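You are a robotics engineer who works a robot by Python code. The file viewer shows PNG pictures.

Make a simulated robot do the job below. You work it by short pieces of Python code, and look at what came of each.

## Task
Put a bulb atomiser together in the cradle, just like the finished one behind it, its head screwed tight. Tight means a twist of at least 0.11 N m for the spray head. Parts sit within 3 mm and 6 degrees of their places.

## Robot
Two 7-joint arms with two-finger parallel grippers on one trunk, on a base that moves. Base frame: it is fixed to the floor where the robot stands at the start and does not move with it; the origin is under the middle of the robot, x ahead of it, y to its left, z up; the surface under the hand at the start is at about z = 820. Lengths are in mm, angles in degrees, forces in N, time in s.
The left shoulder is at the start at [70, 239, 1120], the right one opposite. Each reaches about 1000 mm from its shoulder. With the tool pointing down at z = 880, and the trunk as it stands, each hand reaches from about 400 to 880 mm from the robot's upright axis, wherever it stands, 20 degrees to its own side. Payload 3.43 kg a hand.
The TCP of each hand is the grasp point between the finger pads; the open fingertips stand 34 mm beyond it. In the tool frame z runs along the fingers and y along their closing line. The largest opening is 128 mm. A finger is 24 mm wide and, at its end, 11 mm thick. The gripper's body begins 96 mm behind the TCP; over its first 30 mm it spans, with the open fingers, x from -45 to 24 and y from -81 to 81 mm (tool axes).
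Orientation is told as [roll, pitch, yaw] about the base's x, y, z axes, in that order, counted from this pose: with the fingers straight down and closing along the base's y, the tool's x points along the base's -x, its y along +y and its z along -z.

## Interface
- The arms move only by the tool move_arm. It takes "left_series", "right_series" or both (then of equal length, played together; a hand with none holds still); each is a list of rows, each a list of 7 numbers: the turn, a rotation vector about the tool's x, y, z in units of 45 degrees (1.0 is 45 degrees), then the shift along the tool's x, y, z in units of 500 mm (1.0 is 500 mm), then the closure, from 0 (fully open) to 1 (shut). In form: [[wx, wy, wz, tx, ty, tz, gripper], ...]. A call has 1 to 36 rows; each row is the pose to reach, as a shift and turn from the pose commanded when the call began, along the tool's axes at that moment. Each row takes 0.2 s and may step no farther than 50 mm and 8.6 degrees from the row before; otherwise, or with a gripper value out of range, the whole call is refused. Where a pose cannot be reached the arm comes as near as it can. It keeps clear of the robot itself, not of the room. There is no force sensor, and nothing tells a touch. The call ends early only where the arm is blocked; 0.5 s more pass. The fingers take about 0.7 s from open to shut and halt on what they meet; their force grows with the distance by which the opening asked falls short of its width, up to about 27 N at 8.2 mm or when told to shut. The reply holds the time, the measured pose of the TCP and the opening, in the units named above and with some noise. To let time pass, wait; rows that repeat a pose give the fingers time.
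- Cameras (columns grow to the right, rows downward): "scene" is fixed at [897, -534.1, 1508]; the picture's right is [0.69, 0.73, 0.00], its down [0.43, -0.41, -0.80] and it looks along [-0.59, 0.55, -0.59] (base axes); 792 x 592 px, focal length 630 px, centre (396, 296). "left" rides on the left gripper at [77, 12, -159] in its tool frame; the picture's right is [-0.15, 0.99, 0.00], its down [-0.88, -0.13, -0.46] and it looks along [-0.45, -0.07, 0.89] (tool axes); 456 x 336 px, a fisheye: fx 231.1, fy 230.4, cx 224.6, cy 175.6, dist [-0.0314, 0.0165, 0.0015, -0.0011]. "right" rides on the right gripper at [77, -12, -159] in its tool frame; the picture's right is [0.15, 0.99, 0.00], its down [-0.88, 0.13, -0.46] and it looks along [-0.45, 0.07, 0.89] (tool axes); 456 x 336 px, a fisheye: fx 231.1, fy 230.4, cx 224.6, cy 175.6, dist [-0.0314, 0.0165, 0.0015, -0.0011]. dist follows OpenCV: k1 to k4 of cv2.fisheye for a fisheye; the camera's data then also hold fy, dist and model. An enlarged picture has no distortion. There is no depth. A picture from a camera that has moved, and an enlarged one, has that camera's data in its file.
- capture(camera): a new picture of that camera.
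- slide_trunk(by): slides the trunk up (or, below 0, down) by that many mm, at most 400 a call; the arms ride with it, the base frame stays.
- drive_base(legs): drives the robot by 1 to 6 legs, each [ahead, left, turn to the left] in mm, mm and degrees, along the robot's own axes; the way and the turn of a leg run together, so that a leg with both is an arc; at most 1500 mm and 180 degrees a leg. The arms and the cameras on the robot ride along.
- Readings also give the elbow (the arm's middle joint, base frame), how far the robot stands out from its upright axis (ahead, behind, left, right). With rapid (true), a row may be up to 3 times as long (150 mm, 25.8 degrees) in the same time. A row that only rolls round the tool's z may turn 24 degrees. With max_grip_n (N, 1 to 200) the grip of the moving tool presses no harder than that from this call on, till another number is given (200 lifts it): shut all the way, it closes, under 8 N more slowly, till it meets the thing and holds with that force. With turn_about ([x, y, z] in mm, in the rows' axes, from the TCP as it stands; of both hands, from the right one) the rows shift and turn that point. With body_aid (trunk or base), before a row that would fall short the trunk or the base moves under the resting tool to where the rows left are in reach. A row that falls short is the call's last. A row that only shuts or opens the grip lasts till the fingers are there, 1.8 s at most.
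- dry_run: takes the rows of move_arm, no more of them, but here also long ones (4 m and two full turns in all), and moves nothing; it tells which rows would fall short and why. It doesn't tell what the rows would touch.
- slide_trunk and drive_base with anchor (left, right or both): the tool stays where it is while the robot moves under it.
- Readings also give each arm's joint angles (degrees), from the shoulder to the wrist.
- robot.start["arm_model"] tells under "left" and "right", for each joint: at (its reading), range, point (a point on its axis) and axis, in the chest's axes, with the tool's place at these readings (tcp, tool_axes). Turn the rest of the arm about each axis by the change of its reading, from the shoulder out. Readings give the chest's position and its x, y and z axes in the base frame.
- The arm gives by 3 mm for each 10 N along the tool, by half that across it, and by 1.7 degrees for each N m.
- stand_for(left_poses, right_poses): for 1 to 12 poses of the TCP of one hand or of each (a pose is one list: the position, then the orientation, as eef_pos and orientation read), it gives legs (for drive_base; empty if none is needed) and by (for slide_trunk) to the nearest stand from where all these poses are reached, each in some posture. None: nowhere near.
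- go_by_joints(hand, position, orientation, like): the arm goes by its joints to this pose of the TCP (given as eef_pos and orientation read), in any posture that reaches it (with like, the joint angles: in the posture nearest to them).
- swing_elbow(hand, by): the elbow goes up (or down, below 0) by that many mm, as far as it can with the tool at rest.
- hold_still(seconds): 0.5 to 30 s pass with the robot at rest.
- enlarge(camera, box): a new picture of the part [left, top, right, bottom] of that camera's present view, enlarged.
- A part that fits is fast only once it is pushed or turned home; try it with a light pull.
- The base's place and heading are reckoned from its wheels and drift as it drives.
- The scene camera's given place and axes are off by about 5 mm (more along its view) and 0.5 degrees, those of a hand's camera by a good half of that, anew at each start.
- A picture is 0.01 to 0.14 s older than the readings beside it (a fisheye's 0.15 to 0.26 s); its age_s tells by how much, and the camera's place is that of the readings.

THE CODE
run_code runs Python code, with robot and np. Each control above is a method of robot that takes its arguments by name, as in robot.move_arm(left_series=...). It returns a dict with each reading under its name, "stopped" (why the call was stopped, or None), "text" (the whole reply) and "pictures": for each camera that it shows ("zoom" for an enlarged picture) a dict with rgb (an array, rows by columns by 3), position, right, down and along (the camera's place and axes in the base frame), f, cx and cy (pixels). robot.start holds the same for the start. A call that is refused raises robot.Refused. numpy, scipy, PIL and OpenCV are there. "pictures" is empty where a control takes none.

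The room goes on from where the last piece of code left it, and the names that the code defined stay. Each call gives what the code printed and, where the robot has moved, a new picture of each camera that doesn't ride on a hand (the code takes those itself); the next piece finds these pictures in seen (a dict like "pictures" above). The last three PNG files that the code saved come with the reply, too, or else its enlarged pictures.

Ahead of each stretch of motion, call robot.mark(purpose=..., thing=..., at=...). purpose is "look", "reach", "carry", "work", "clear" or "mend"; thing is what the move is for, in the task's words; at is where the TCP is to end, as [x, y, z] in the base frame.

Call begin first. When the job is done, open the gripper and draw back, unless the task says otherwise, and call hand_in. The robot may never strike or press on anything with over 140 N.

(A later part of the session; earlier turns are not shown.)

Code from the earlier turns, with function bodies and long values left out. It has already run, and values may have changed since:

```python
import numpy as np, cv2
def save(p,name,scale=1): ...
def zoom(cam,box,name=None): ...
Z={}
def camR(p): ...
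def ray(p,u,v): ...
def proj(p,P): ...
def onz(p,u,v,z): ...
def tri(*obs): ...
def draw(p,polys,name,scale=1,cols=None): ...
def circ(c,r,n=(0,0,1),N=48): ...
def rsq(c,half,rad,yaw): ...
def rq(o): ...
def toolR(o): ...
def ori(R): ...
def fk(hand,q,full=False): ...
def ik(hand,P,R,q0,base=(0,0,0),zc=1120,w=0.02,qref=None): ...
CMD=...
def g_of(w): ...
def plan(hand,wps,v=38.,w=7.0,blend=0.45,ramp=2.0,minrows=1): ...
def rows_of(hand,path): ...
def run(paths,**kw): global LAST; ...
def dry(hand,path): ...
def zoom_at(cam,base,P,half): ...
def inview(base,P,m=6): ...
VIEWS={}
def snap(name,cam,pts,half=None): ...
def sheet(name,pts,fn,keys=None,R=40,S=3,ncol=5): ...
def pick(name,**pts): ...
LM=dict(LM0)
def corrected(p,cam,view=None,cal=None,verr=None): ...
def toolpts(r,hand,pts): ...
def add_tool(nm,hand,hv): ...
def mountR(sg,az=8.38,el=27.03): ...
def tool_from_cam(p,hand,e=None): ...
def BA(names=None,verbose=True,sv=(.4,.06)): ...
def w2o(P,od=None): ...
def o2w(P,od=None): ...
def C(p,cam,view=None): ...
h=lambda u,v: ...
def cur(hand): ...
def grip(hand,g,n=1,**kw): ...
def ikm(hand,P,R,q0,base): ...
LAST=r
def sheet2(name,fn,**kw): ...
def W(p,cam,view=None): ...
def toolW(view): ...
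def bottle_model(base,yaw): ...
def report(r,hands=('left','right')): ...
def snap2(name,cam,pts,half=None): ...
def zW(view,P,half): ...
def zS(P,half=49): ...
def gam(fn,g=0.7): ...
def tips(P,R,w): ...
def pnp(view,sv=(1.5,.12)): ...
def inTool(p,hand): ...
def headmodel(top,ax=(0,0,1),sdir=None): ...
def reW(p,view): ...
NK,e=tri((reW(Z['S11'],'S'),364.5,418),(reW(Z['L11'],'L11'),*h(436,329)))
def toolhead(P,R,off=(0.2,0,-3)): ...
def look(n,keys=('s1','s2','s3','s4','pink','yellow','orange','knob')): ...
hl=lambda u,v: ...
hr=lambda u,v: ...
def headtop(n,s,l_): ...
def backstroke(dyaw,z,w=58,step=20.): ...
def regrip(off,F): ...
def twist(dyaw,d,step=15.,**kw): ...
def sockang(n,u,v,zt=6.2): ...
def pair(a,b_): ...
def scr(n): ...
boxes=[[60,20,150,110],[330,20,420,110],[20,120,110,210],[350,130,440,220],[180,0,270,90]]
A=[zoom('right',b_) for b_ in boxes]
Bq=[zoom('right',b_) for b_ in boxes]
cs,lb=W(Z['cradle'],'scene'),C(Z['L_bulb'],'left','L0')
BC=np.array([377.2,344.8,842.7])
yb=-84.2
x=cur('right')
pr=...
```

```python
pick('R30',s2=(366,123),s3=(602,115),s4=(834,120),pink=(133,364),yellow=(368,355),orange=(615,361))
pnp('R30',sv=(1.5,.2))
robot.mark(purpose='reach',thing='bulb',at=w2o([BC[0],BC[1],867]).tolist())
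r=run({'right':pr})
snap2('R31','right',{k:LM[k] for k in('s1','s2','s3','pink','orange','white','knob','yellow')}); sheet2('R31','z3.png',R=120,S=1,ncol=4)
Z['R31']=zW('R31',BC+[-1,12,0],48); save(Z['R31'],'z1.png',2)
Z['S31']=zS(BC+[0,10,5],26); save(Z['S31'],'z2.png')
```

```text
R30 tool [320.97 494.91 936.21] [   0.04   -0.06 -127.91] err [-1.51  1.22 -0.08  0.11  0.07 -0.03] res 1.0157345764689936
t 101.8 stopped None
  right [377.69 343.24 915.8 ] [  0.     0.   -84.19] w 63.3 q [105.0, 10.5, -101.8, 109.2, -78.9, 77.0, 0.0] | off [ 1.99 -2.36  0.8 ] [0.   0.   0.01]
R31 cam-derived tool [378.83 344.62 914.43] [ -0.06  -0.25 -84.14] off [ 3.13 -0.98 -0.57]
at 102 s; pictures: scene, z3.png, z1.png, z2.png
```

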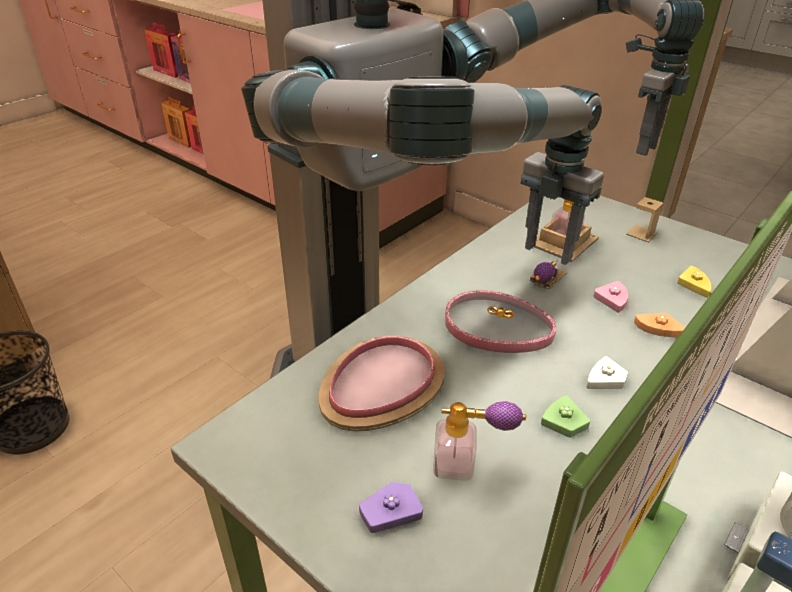

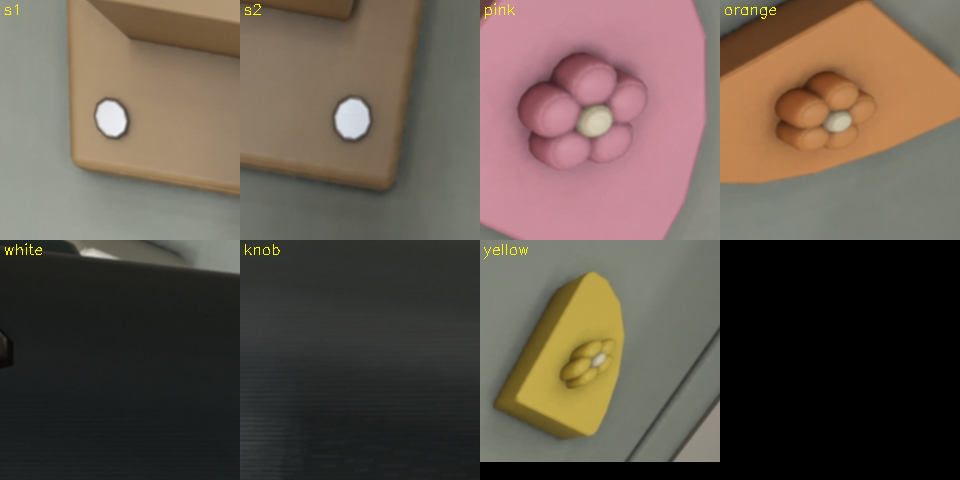

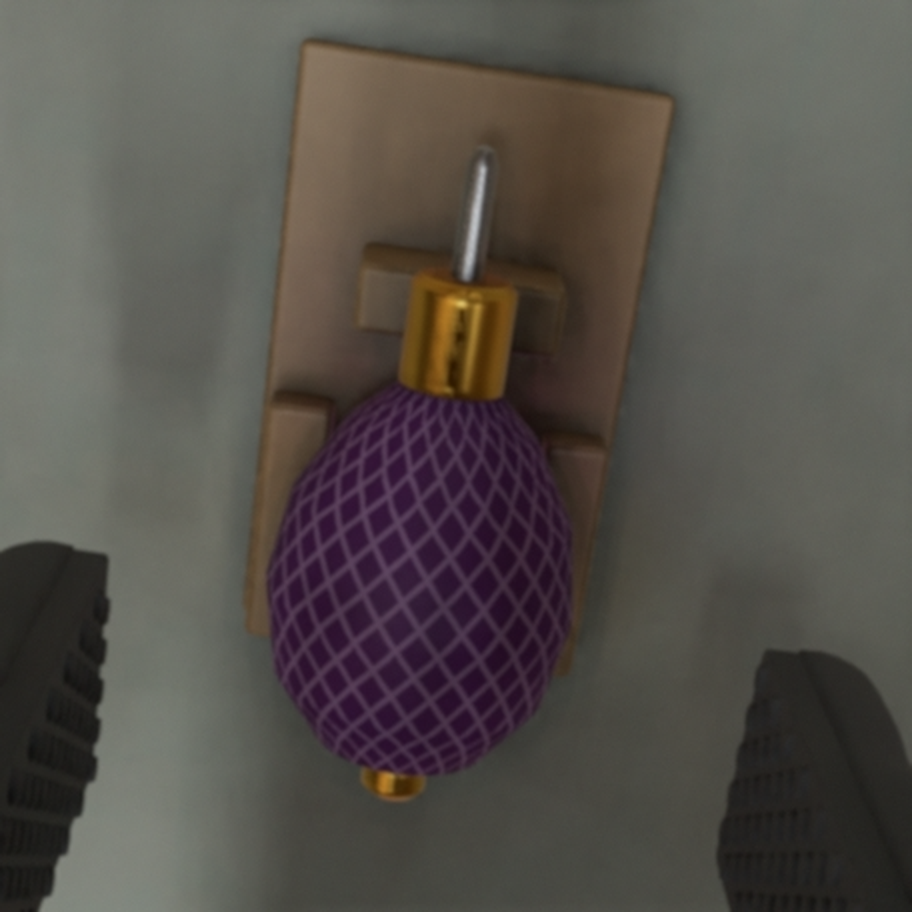

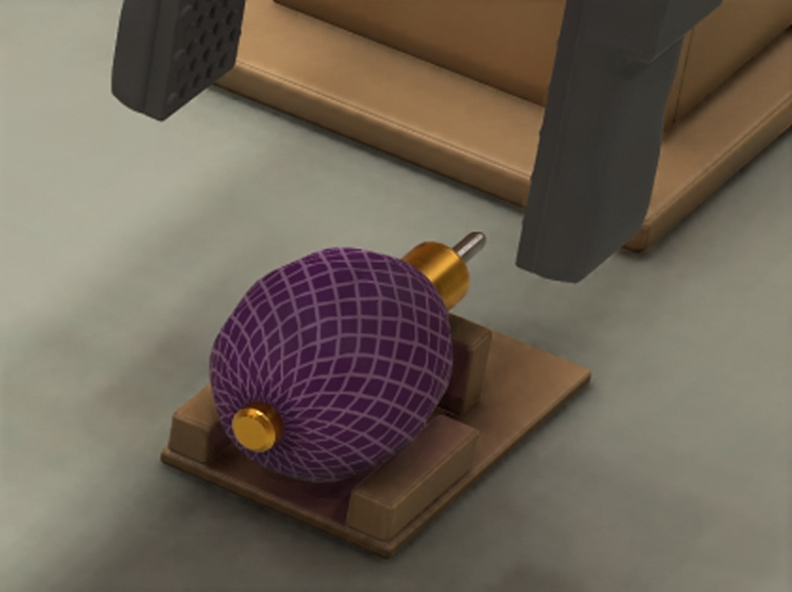

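```python
pick('R31',s1=(111,118),s2=(352,118),pink=(594,121),orange=(838,121),yellow=(598,360))
P,R=pnp('R31',sv=(1.5,.15)); r31=reW(Z['R31'],'R31'); s31=Z['S31']
tp,e=tri((s31,480,237),(r31,*h(484,149))); print('tip',tp,e)
re_,e=tri((s31,253,431),(r31,*h(393,783))); print('rear',re_,e)
print('dir',np.degrees(np.arctan2(*(tp-re_)[1::-1])),np.linalg.norm(tp-re_))
print('rail',tri((s31,476,430),(r31,*h(604,451))),'plate',tri((s31,591,374),(r31,*h(673,97))))
def bulbmodel(tip,ax):
    ax=np.array(ax,float)/np.linalg.norm(ax); at=lambda d:np.array(tip)-ax*d
    return [circ(at(1),1.8,ax),circ(at(13.5),5.9,ax),circ(at(25.5),5.9,ax),circ(at(50),18,ax),circ(at(76.8),3.7,ax),np.array([at(0),at(76.8)])]
draw(r31,bulbmodel(tp,tp-re_),'z1.png',2);draw(s31,bulbmodel(tp,tp-re_),'z2.png',1.3)
```

```text
R31 tool [377.56 345.42 917.1 ] [ -0.02  -0.08 -84.25] err [-1.22  0.35  2.9   0.18 -0.03 -0.1 ] res 1.0953056985838145
tip [371.69 394.08 842.44] [0.07 0.07]
rear [379.79 318.83 841.7 ] [0.02 0.02]
dir 96.14621449267422 75.69450124533894
rail (array([395.35, 362.6 , 829.2 ]), array([0.1, 0.1])) plate (array([392.63, 402.56, 820.68]), array([0.13, 0.13]))
at 102 s; pictures: z1.png, z2.png
```

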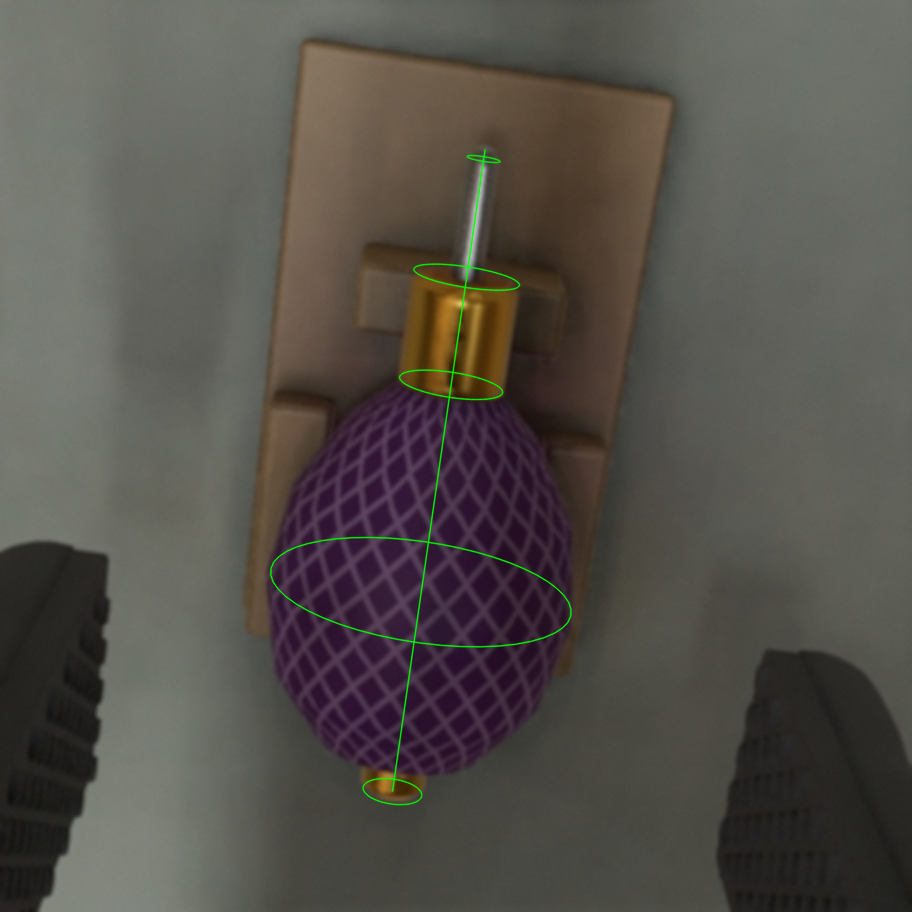

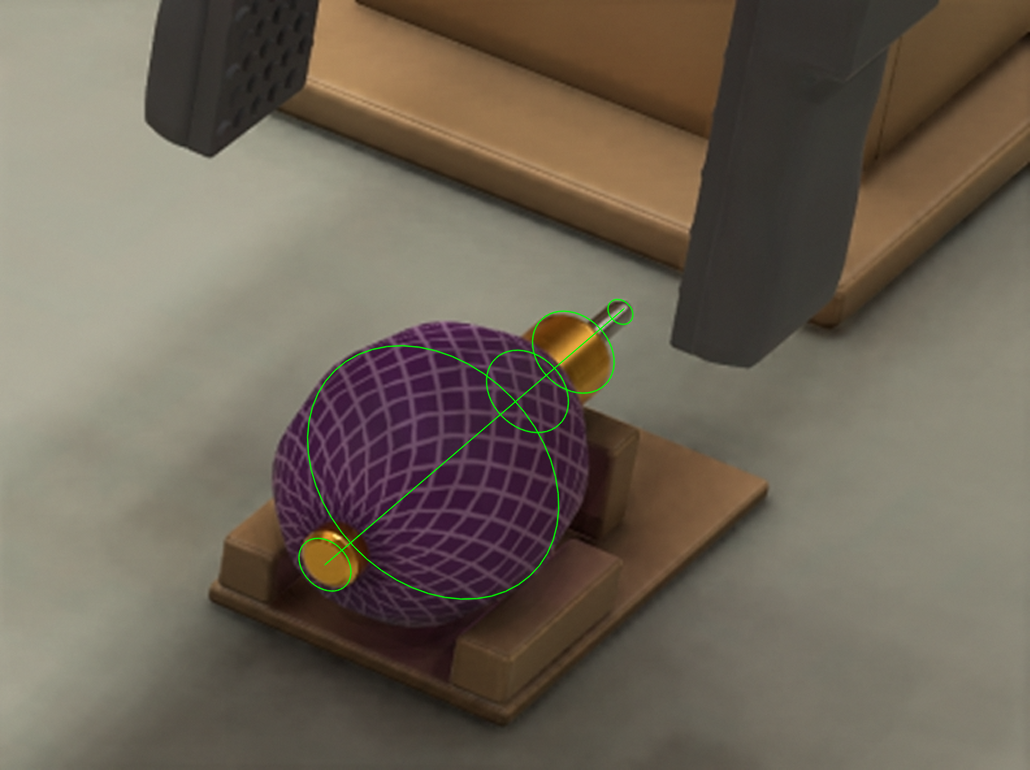

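```python
ax=(tp-re_)/np.linalg.norm(tp-re_); BC=tp-49.5*ax; yb=-83.9; print(BC)
print('tips px',proj(s31,tips(P,R,LAST['right_width'])))
CMD['right'][0]=P-[0,0,0.5]
r=run({'right':plan('right',[([BC[0],BC[1],866.6],[0,0,yb],g_of(52))],v=14)})
snap2('R32','right',{k:LM[k] for k in('s1','s2','pink','orange','yellow')}); sheet2('R32','z3.png',R=120,S=1,ncol=5)
Z['R32']=zW('R32',BC+[-1,12,0],56); t32=inTool(Z['R32'],'right'); draw(t32,bulbmodel([49.5,0,24.8],[1,0,0]),'z1.png',2)
Z['S32']=zS(BC+[0,10,5],26); save(Z['S32'],'z2.png')
```

```text
[376.98 344.87 841.96]
tips px [[588.43 196.26]
 [517.07 255.71]
 [239.04  56.01]
 [165.47 112.03]]
t 103.5 stopped None
  right [377.59 343.84 866.6 ] [ -0.1   -0.2  -83.69] w 52.6 q [101.1, 9.8, -105.5, 109.5, -84.1, 73.8, 0.8] | off [ 0.61 -1.03 -0.  ] [-0.21  0.08  0.21]
R32 cam-derived tool [379.05 343.71 866.02] [  0.02  -0.23 -83.55] off [ 2.06 -1.16 -0.58]
at 103 s; pictures: scene, z3.png, z1.png, z2.png
```

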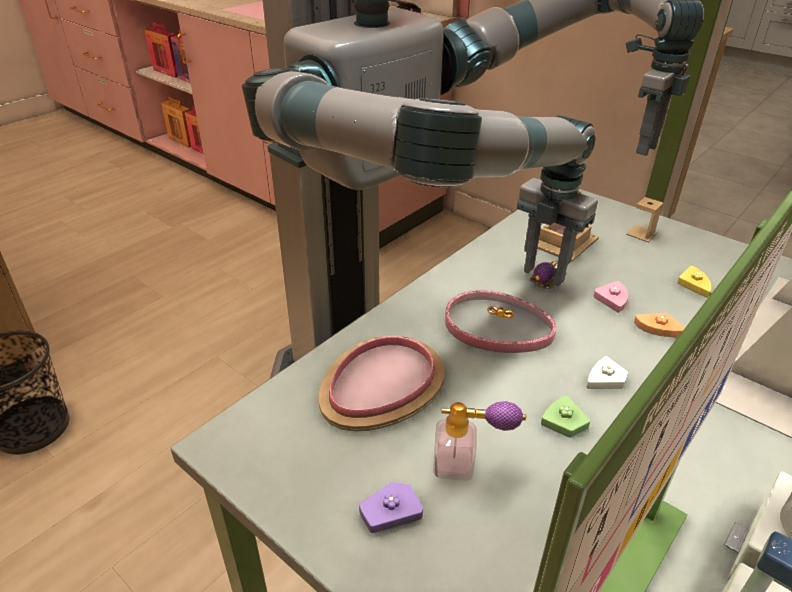

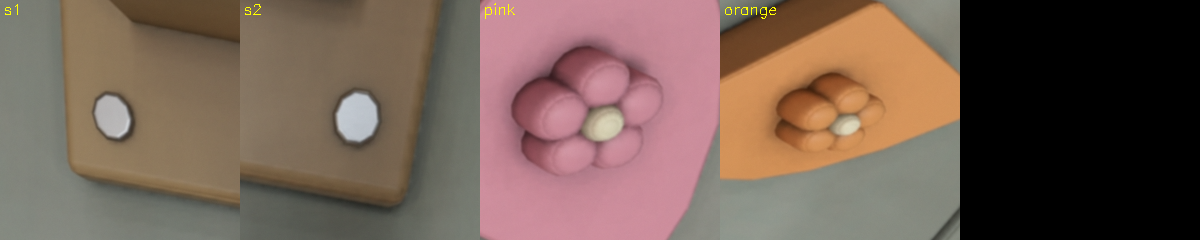

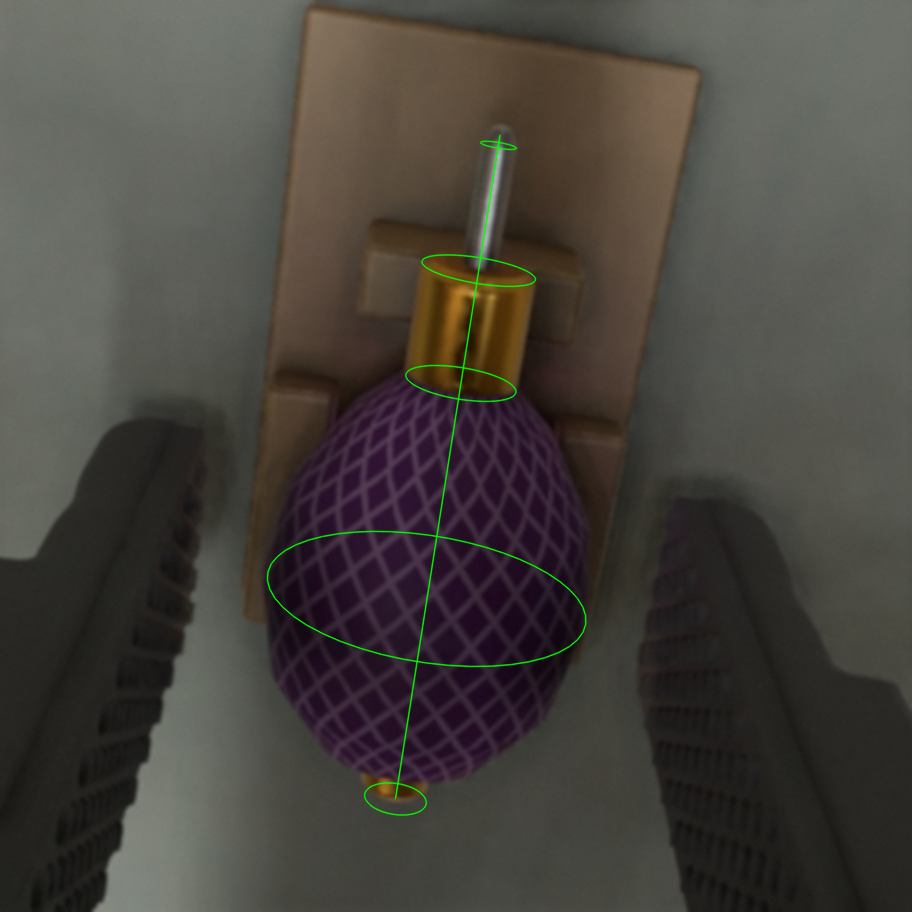

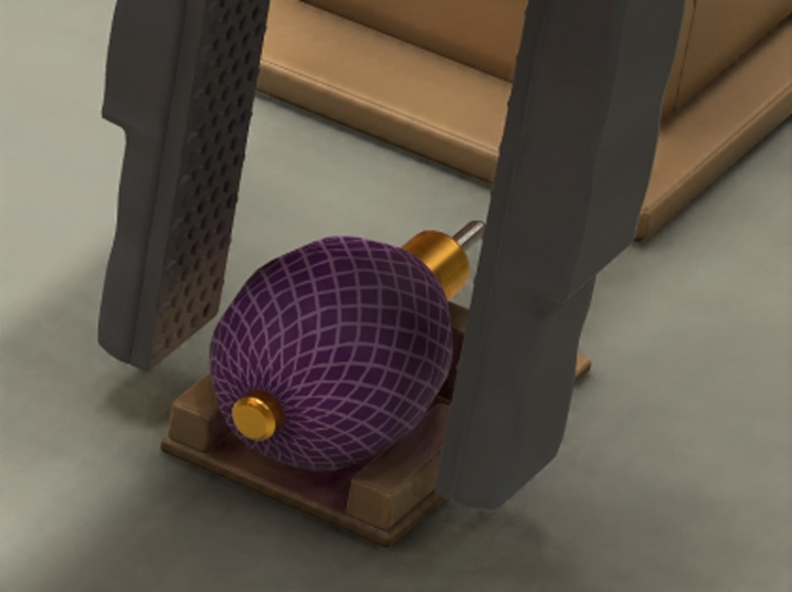

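```python
r=grip('right',1.0,max_grip_n=16)
snap2('R33','right',{})
Z['R33']=zW('R33',BC+[-1,12,0],56); t33=inTool(Z['R33'],'right'); draw(t33,bulbmodel([50,0,24.8],[1,0,0]),'z1.png',2)
r30=reW(Z['R30'],'R30')
snap2('L33','left',{k:LM[k] for k in('s1','s3','s4','pink','white')}); sheet2('L33','z3.png',R=120,S=1,ncol=5)
Z['L33']=zW('L33',[NK[0],NK[1],925],20); save(Z['L33'],'z2.png',2)
nz,e=tri((r30,*hr(945,132)),(Z['L30'],*hl(453,405))); print('nozzle',nz,e)
top,e=tri((r30,*hr(1020,420)),(Z['L30'],*hl(282,411)),(Z['S30'],408,172)); print('top',top,e)
so,e=tri((r30,*hr(1092,568)),(Z['S30'],306,256)); print('socket',so,e,np.degrees(np.arctan2(*(nz-so)[1::-1])),np.linalg.norm(nz-so))
```

```text
t 104.4 stopped None
  right [377.59 343.64 866.1 ] [  0.    -0.1  -83.69] w 36.1 q [101.0, 9.9, -105.5, 109.6, -84.2, 73.7, 0.9] | off [ 0.61 -1.23 -0.5 ] [-0.1  -0.01  0.21]
R33 cam-derived tool [378.45 343.1  863.78] [  0.01  -0.13 -83.5 ] off [ 1.47 -1.77 -2.82]
L33 cam-derived tool [328.06 759.04 983.19] [-0.05 -0.06  5.9 ] off [-1.94 -0.96 -1.81]
nozzle [325.28 516.05 928.97] [0.17 0.17]
top [320.82 495.44 939.95] [0.28 0.32 0.23]
socket [315.92 475.02 928.76] [0.19 0.19] 77.14864104954388 42.088318226819474
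at 104 s; pictures: scene, z1.png, z3.png, z2.png
```

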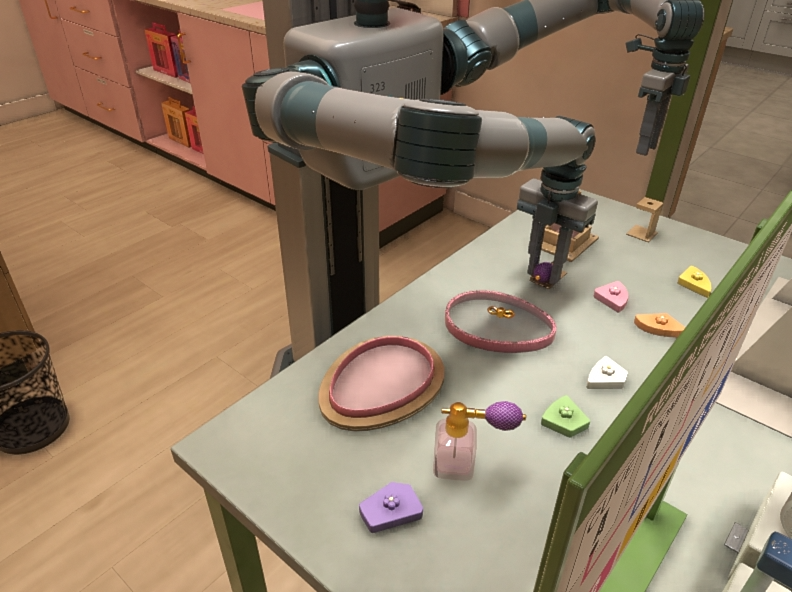

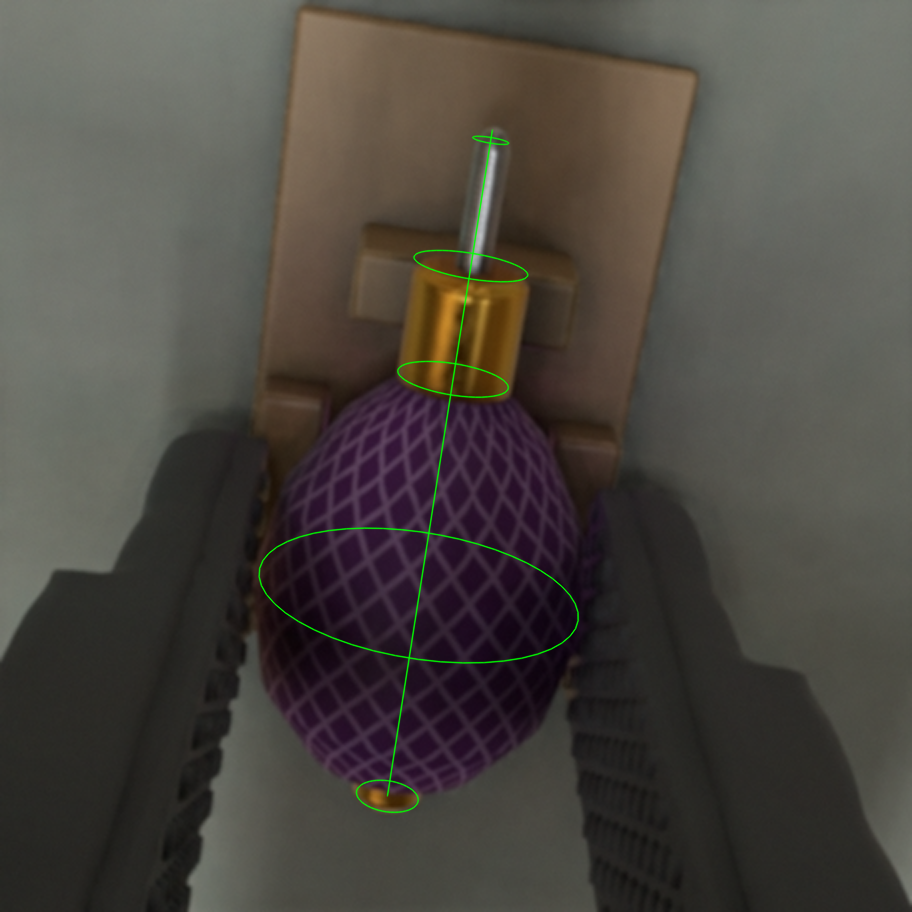

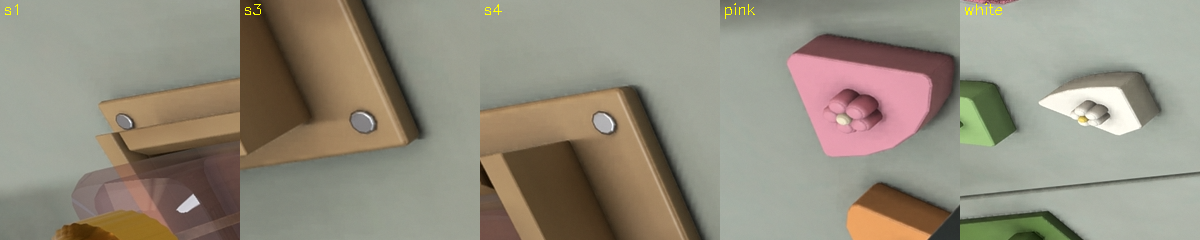

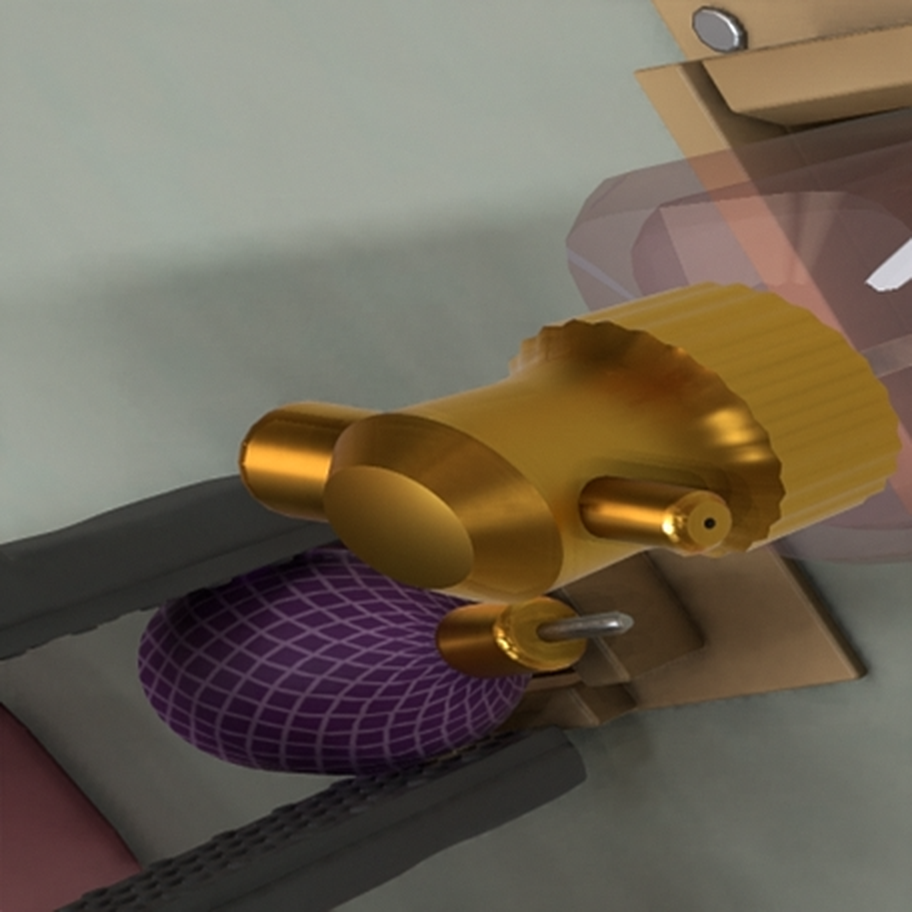

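```python
pick('L33',s1=(124,121),s3=(363,122),s4=(603,123),pink=(843,120),white=(1082,120)); pnp('L33')
SO=so.copy(); ya=77.1; ua=np.array([np.cos(np.radians(ya)),np.sin(np.radians(ya)),0])
T=SO-58*ua+[0,0,24.8]+[0.3,0.5,0.5]; x=cur('right')
robot.mark(purpose='carry',thing='bulb',at=w2o(T).tolist())
pr=plan('right',[([x[0],x[1],925],[0,0,yb-1],1),(T-22*ua,[0,0,ya-180],1),(T,[0,0,ya-180],1)],v=20,w=5,blend=0.45,ramp=2.5)
print(np.c_[pr[:,:3],pr[:,5]].round()); dry('right',pr)
r=run({'right':pr})
def look2(n):
    snap2('R%d'%n,'right',{k:LM[k] for k in('s1','s2','s3','s4','pink','orange','yellow','white')}); sheet2('R%d'%n,'z3.png',R=120,S=1,ncol=4)
    Z['S%d'%n]=zS(SO-8*ua,26); save(Z['S%d'%n],'z1.png')
    Z['L%d'%n]=zW('L33',SO-10*ua,26); Z['R%d'%n]=W(zoom('right',[182,55,282,155]),'right','R%d'%n)
    save(np.hstack([cv2.resize(np.array(Z[c+'%d'%n]['rgb']),(684,684),interpolation=cv2.INTER_CUBIC) for c in 'LR']),'z2.png')
look2(34)
```

```text
L33 tool [328.82 758.7  982.15] [ 0.01 -0.06  5.92] err [ 0.77 -0.52 -1.04  0.06  0.01  0.02] res 0.6785518975063667
[[ 377.  345.  870.  -84.]
 [ 377.  345.  881.  -84.]
 [ 377.  345.  899.  -84.]
 [ 374.  347.  916.  -85.]
 [ 364.  353.  929.  -88.]
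 [ 350.  363.  935.  -91.]
 [ 336.  372.  940.  -94.]
 [ 322.  382.  945.  -97.]
 [ 308.  391.  950. -101.]
 [ 300.  405.  954. -103.]
 [ 302.  416.  954. -103.]
 [ 303.  419.  954. -103.]]
12 rows: every row is in reach
t 107.3 stopped None
  right [303.45 417.69 954.3 ] [  -0.4    -0.1  -102.59] w 36.1 q [110.6, -0.1, -98.3, 110.3, -73.0, 75.5, 29.1] | off [ 0.18 -1.29  0.24] [-0.01  0.41  0.31]
R34 cam-derived tool [303.52 417.59 952.85] [  -0.28   -0.3  -102.49] off [ 0.25 -1.39 -1.21]
at 107 s; pictures: scene, z3.png, z1.png, z2.png
```

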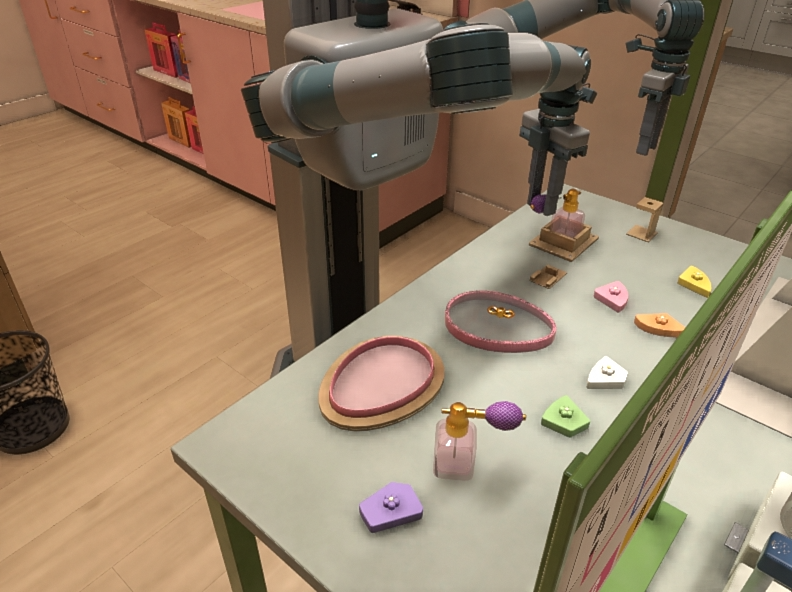

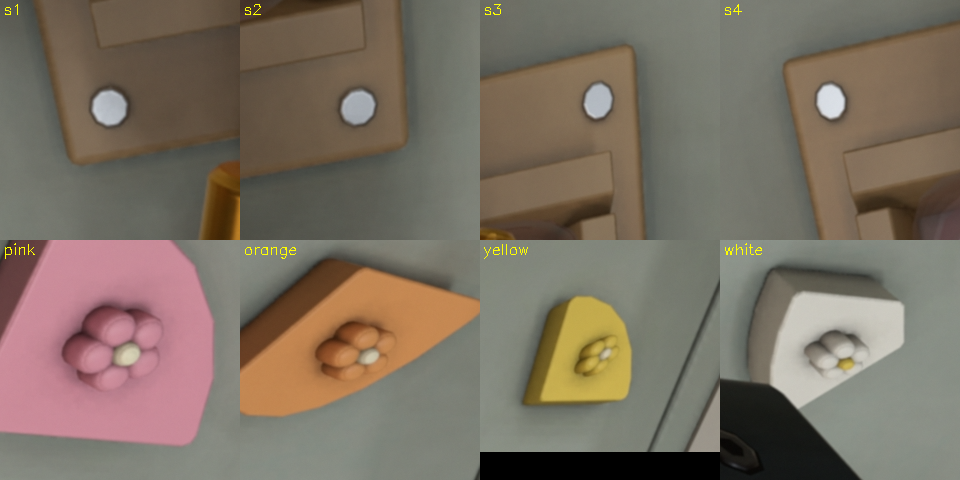

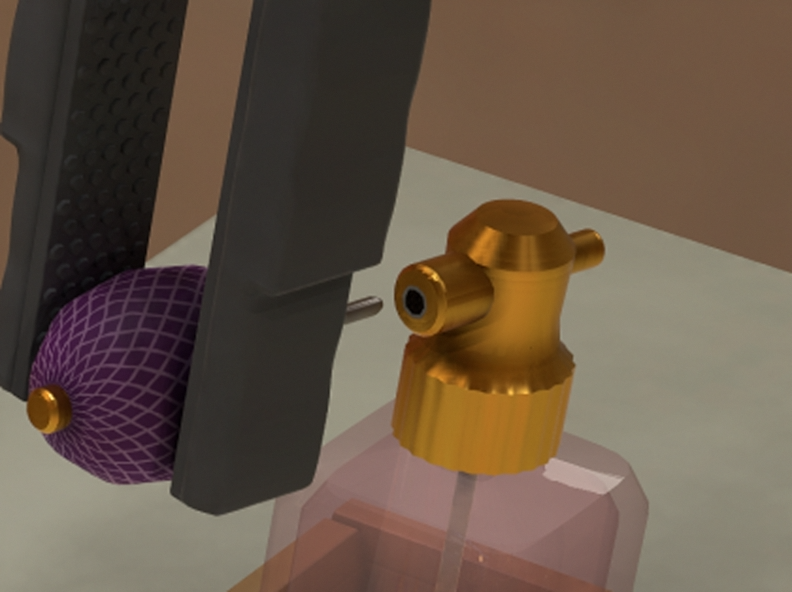

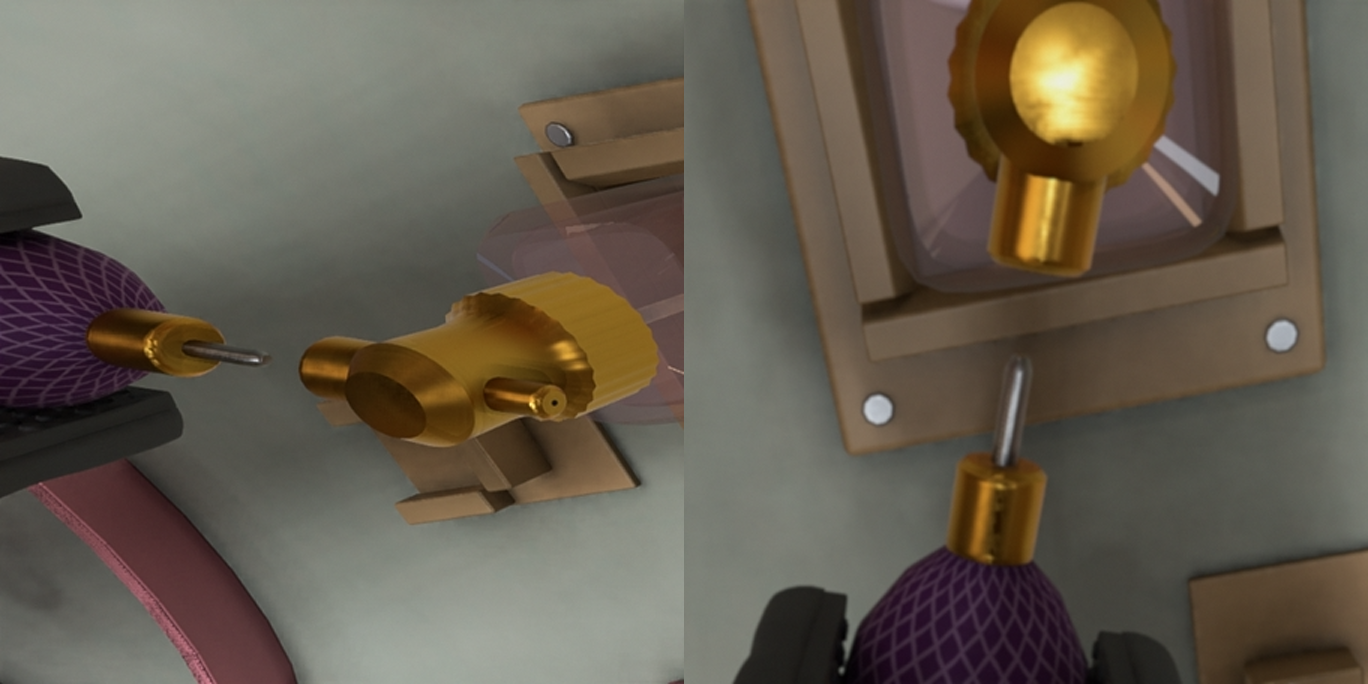

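```python
pick('R34',s1=(109,107),s2=(358,106),s3=(598,100),s4=(831,101),pink=(127,355),orange=(370,357),yellow=(605,354),white=(846,364))
P,R=pnp('R34',sv=(1.5,.15)); r34=reW(Z['R34'],'R34'); s34,l34=Z['S34'],Z['L34']
tp,e=tri((s34,380,302.5),(l34,*hl(268,359)),(r34,*hr(1020,357))); print('tip',tp,e,R.inv().apply(tp-P))
fb,e=tri((l34,*hl(190,348)),(r34,*hr(1005,462))); print('stem root',fb,e,R.inv().apply(fb-P))
re_=onz(s34,44,411,tp[2]); 
o,d_=ray(s34,44,411); ts=np.linspace(1200,1400,20001); pts=o+np.outer(ts,d_); pl_=R.inv().apply(pts-P); i=np.argmin(np.abs(pl_[:,1]-0.0)); re_=pts[i]; print('rear',re_,pl_[i],np.linalg.norm(tp-re_))
so,e=tri((s34,414,301),(r34,*hr(1038,266))); print('socket',so,e)
top,e=tri((s34,515,218),(l34,*hl(386,405)),(r34,*hr(1074,73))); print('top',top,e)
nz,e=tri((l34,*hl(555,403)),(reW(Z['R30'],'R30'),*hr(945,132)));print('nozzle',nz,e,np.degrees(np.arctan2(*(nz-so)[1::-1])),np.degrees(np.arctan2(*(top-so)[1::-1])))
va=np.cross([0,0,1],ua); print('tip-socket along,lat,z',(tp-so)@ua,(tp-so)@va,(tp-so)[2],'bulb yaw,pitch',np.degrees(np.arctan2(*(tp-re_)[1::-1])),np.degrees(np.arcsin((tp-re_)[2]/np.linalg.norm(tp-re_))))
mod=bulbmodel(tp,tp-re_)+[np.array([so-25*ua,so+42*ua]),circ(so,6,ua),circ(so,2,ua)]
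cols=[(0,255,0)]*6+[(0,255,255)]*3
draw(s34,mod,'z1.png',1.5,cols);draw(l34,mod,'z2.png',2,cols);draw(r34,mod,'z3.png',2,cols)
```

```text
R34 tool [302.51 416.08 953.25] [  -0.33   -0.14 -102.54] err [-0.89 -1.96  0.62  0.16  0.02 -0.05] res 1.5917644521715317
tip [313.59 465.67 930.96] [0.89 0.55 0.7 ] [50.86  0.18 22.16]
stem root [310.46 451.82 930.61] [0.2 0.2] [36.67  0.13 22.55]
rear [297.23 392.99 929.93] [-23.63   0.    23.37] 74.50399655840992
socket [315.94 475.21 928.86] [0.31 0.31]
top [320.61 495.68 939.79] [0.23 0.16 0.31]
nozzle [325.41 516.16 929.11] [0.05 0.05] 76.97487984214709 77.1396025332268
tip-socket along,lat,z -9.830141438318806 0.15251199696552026 2.104024304571567 bulb yaw,pitch 77.31414792890635 0.7892878127521171
at 107 s; pictures: z1.png, z2.png, z3.png
```

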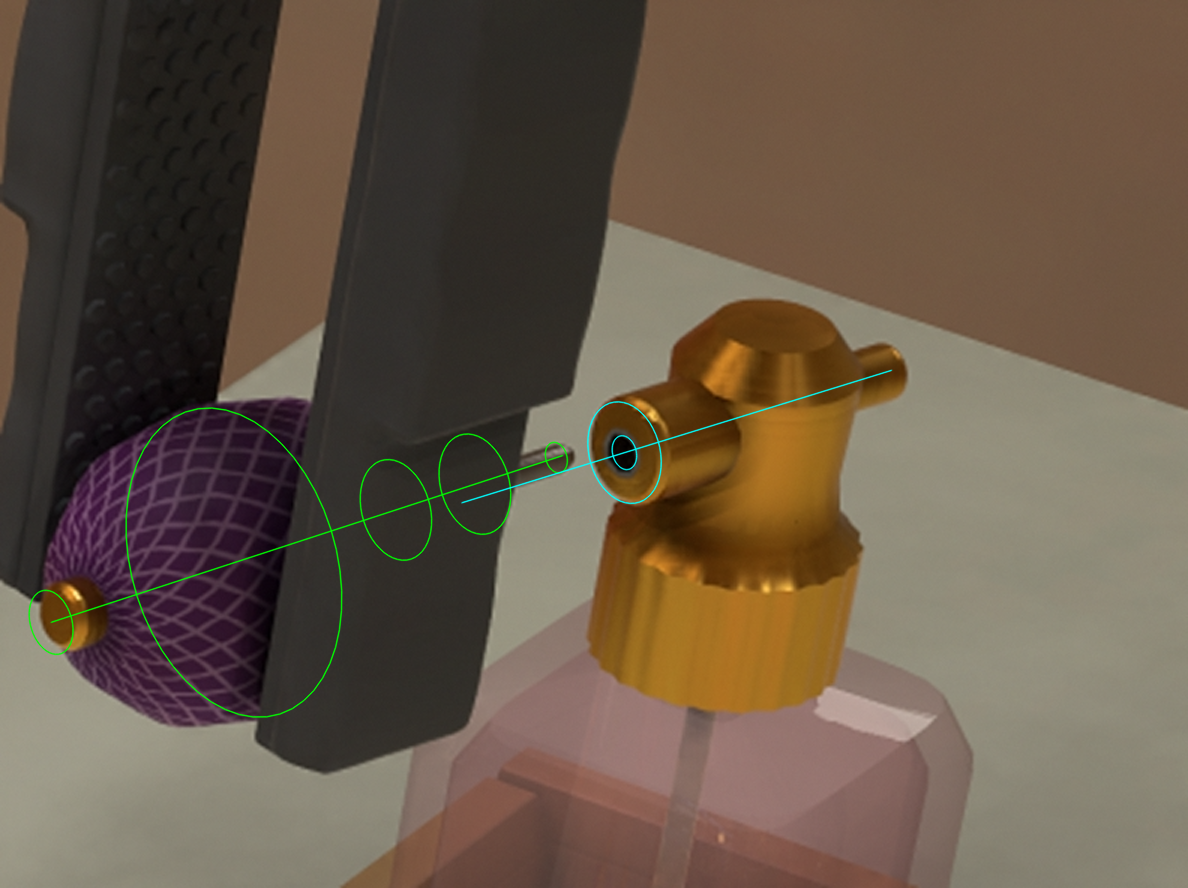

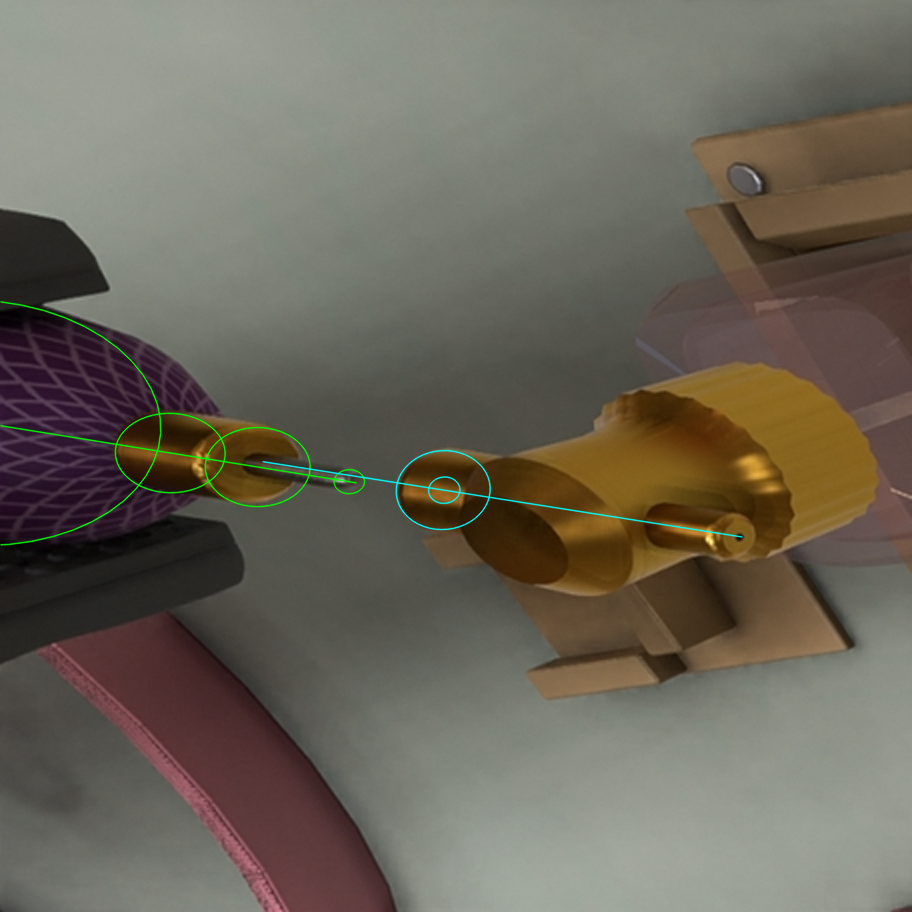

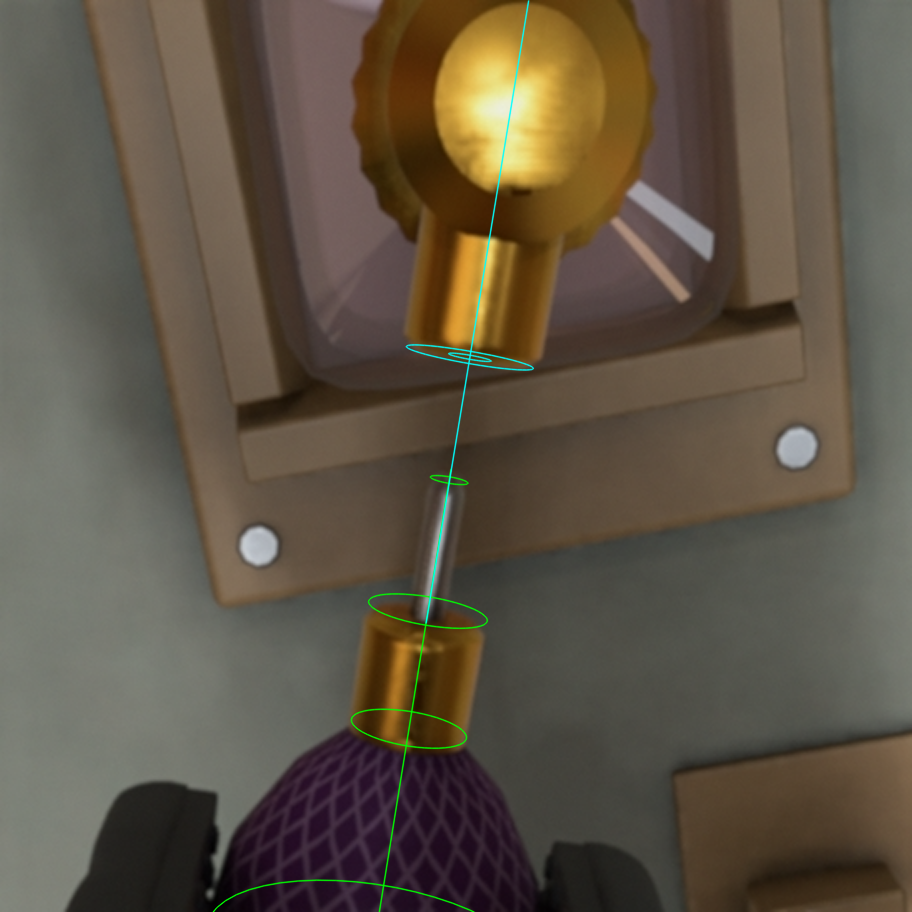

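```python
SO=so.copy(); x=cur('right'); Ty=CMD['right'][1].apply([0,1,0])
d_=7.5*ua+0.3*Ty+[0,0,-1.6]
pr=np.array([x+np.r_[d_*a_+[0,0,-1.6*(b_-a_)],0,0,-0.2*b_,0] for a_,b_ in((.3,.6),(.75,1),(1,1))])
r=run({'right':pr})
look2(35)
s35,l35,r35=Z['S35'],Z['L35'],Z['R35']
mod=[np.array([SO-25*ua,SO+42*ua]),circ(SO,2,ua)]
draw(s35,mod,'z1.png',1.5)
```

```text
t 108.2 stopped None
  right [305.43 424.9  951.  ] [   0.1    -0.5  -103.19] w 36.1 q [110.5, -1.3, -98.6, 108.9, -73.1, 75.8, 29.4] | off [ 0.2  -1.33 -1.46] [-0.51  0.02 -0.09]
R35 cam-derived tool [305.99 424.93 951.32] [   0.14   -0.51 -103.08] off [ 0.76 -1.3  -1.13]
at 108 s; pictures: scene, z3.png, z2.png, z1.png
```

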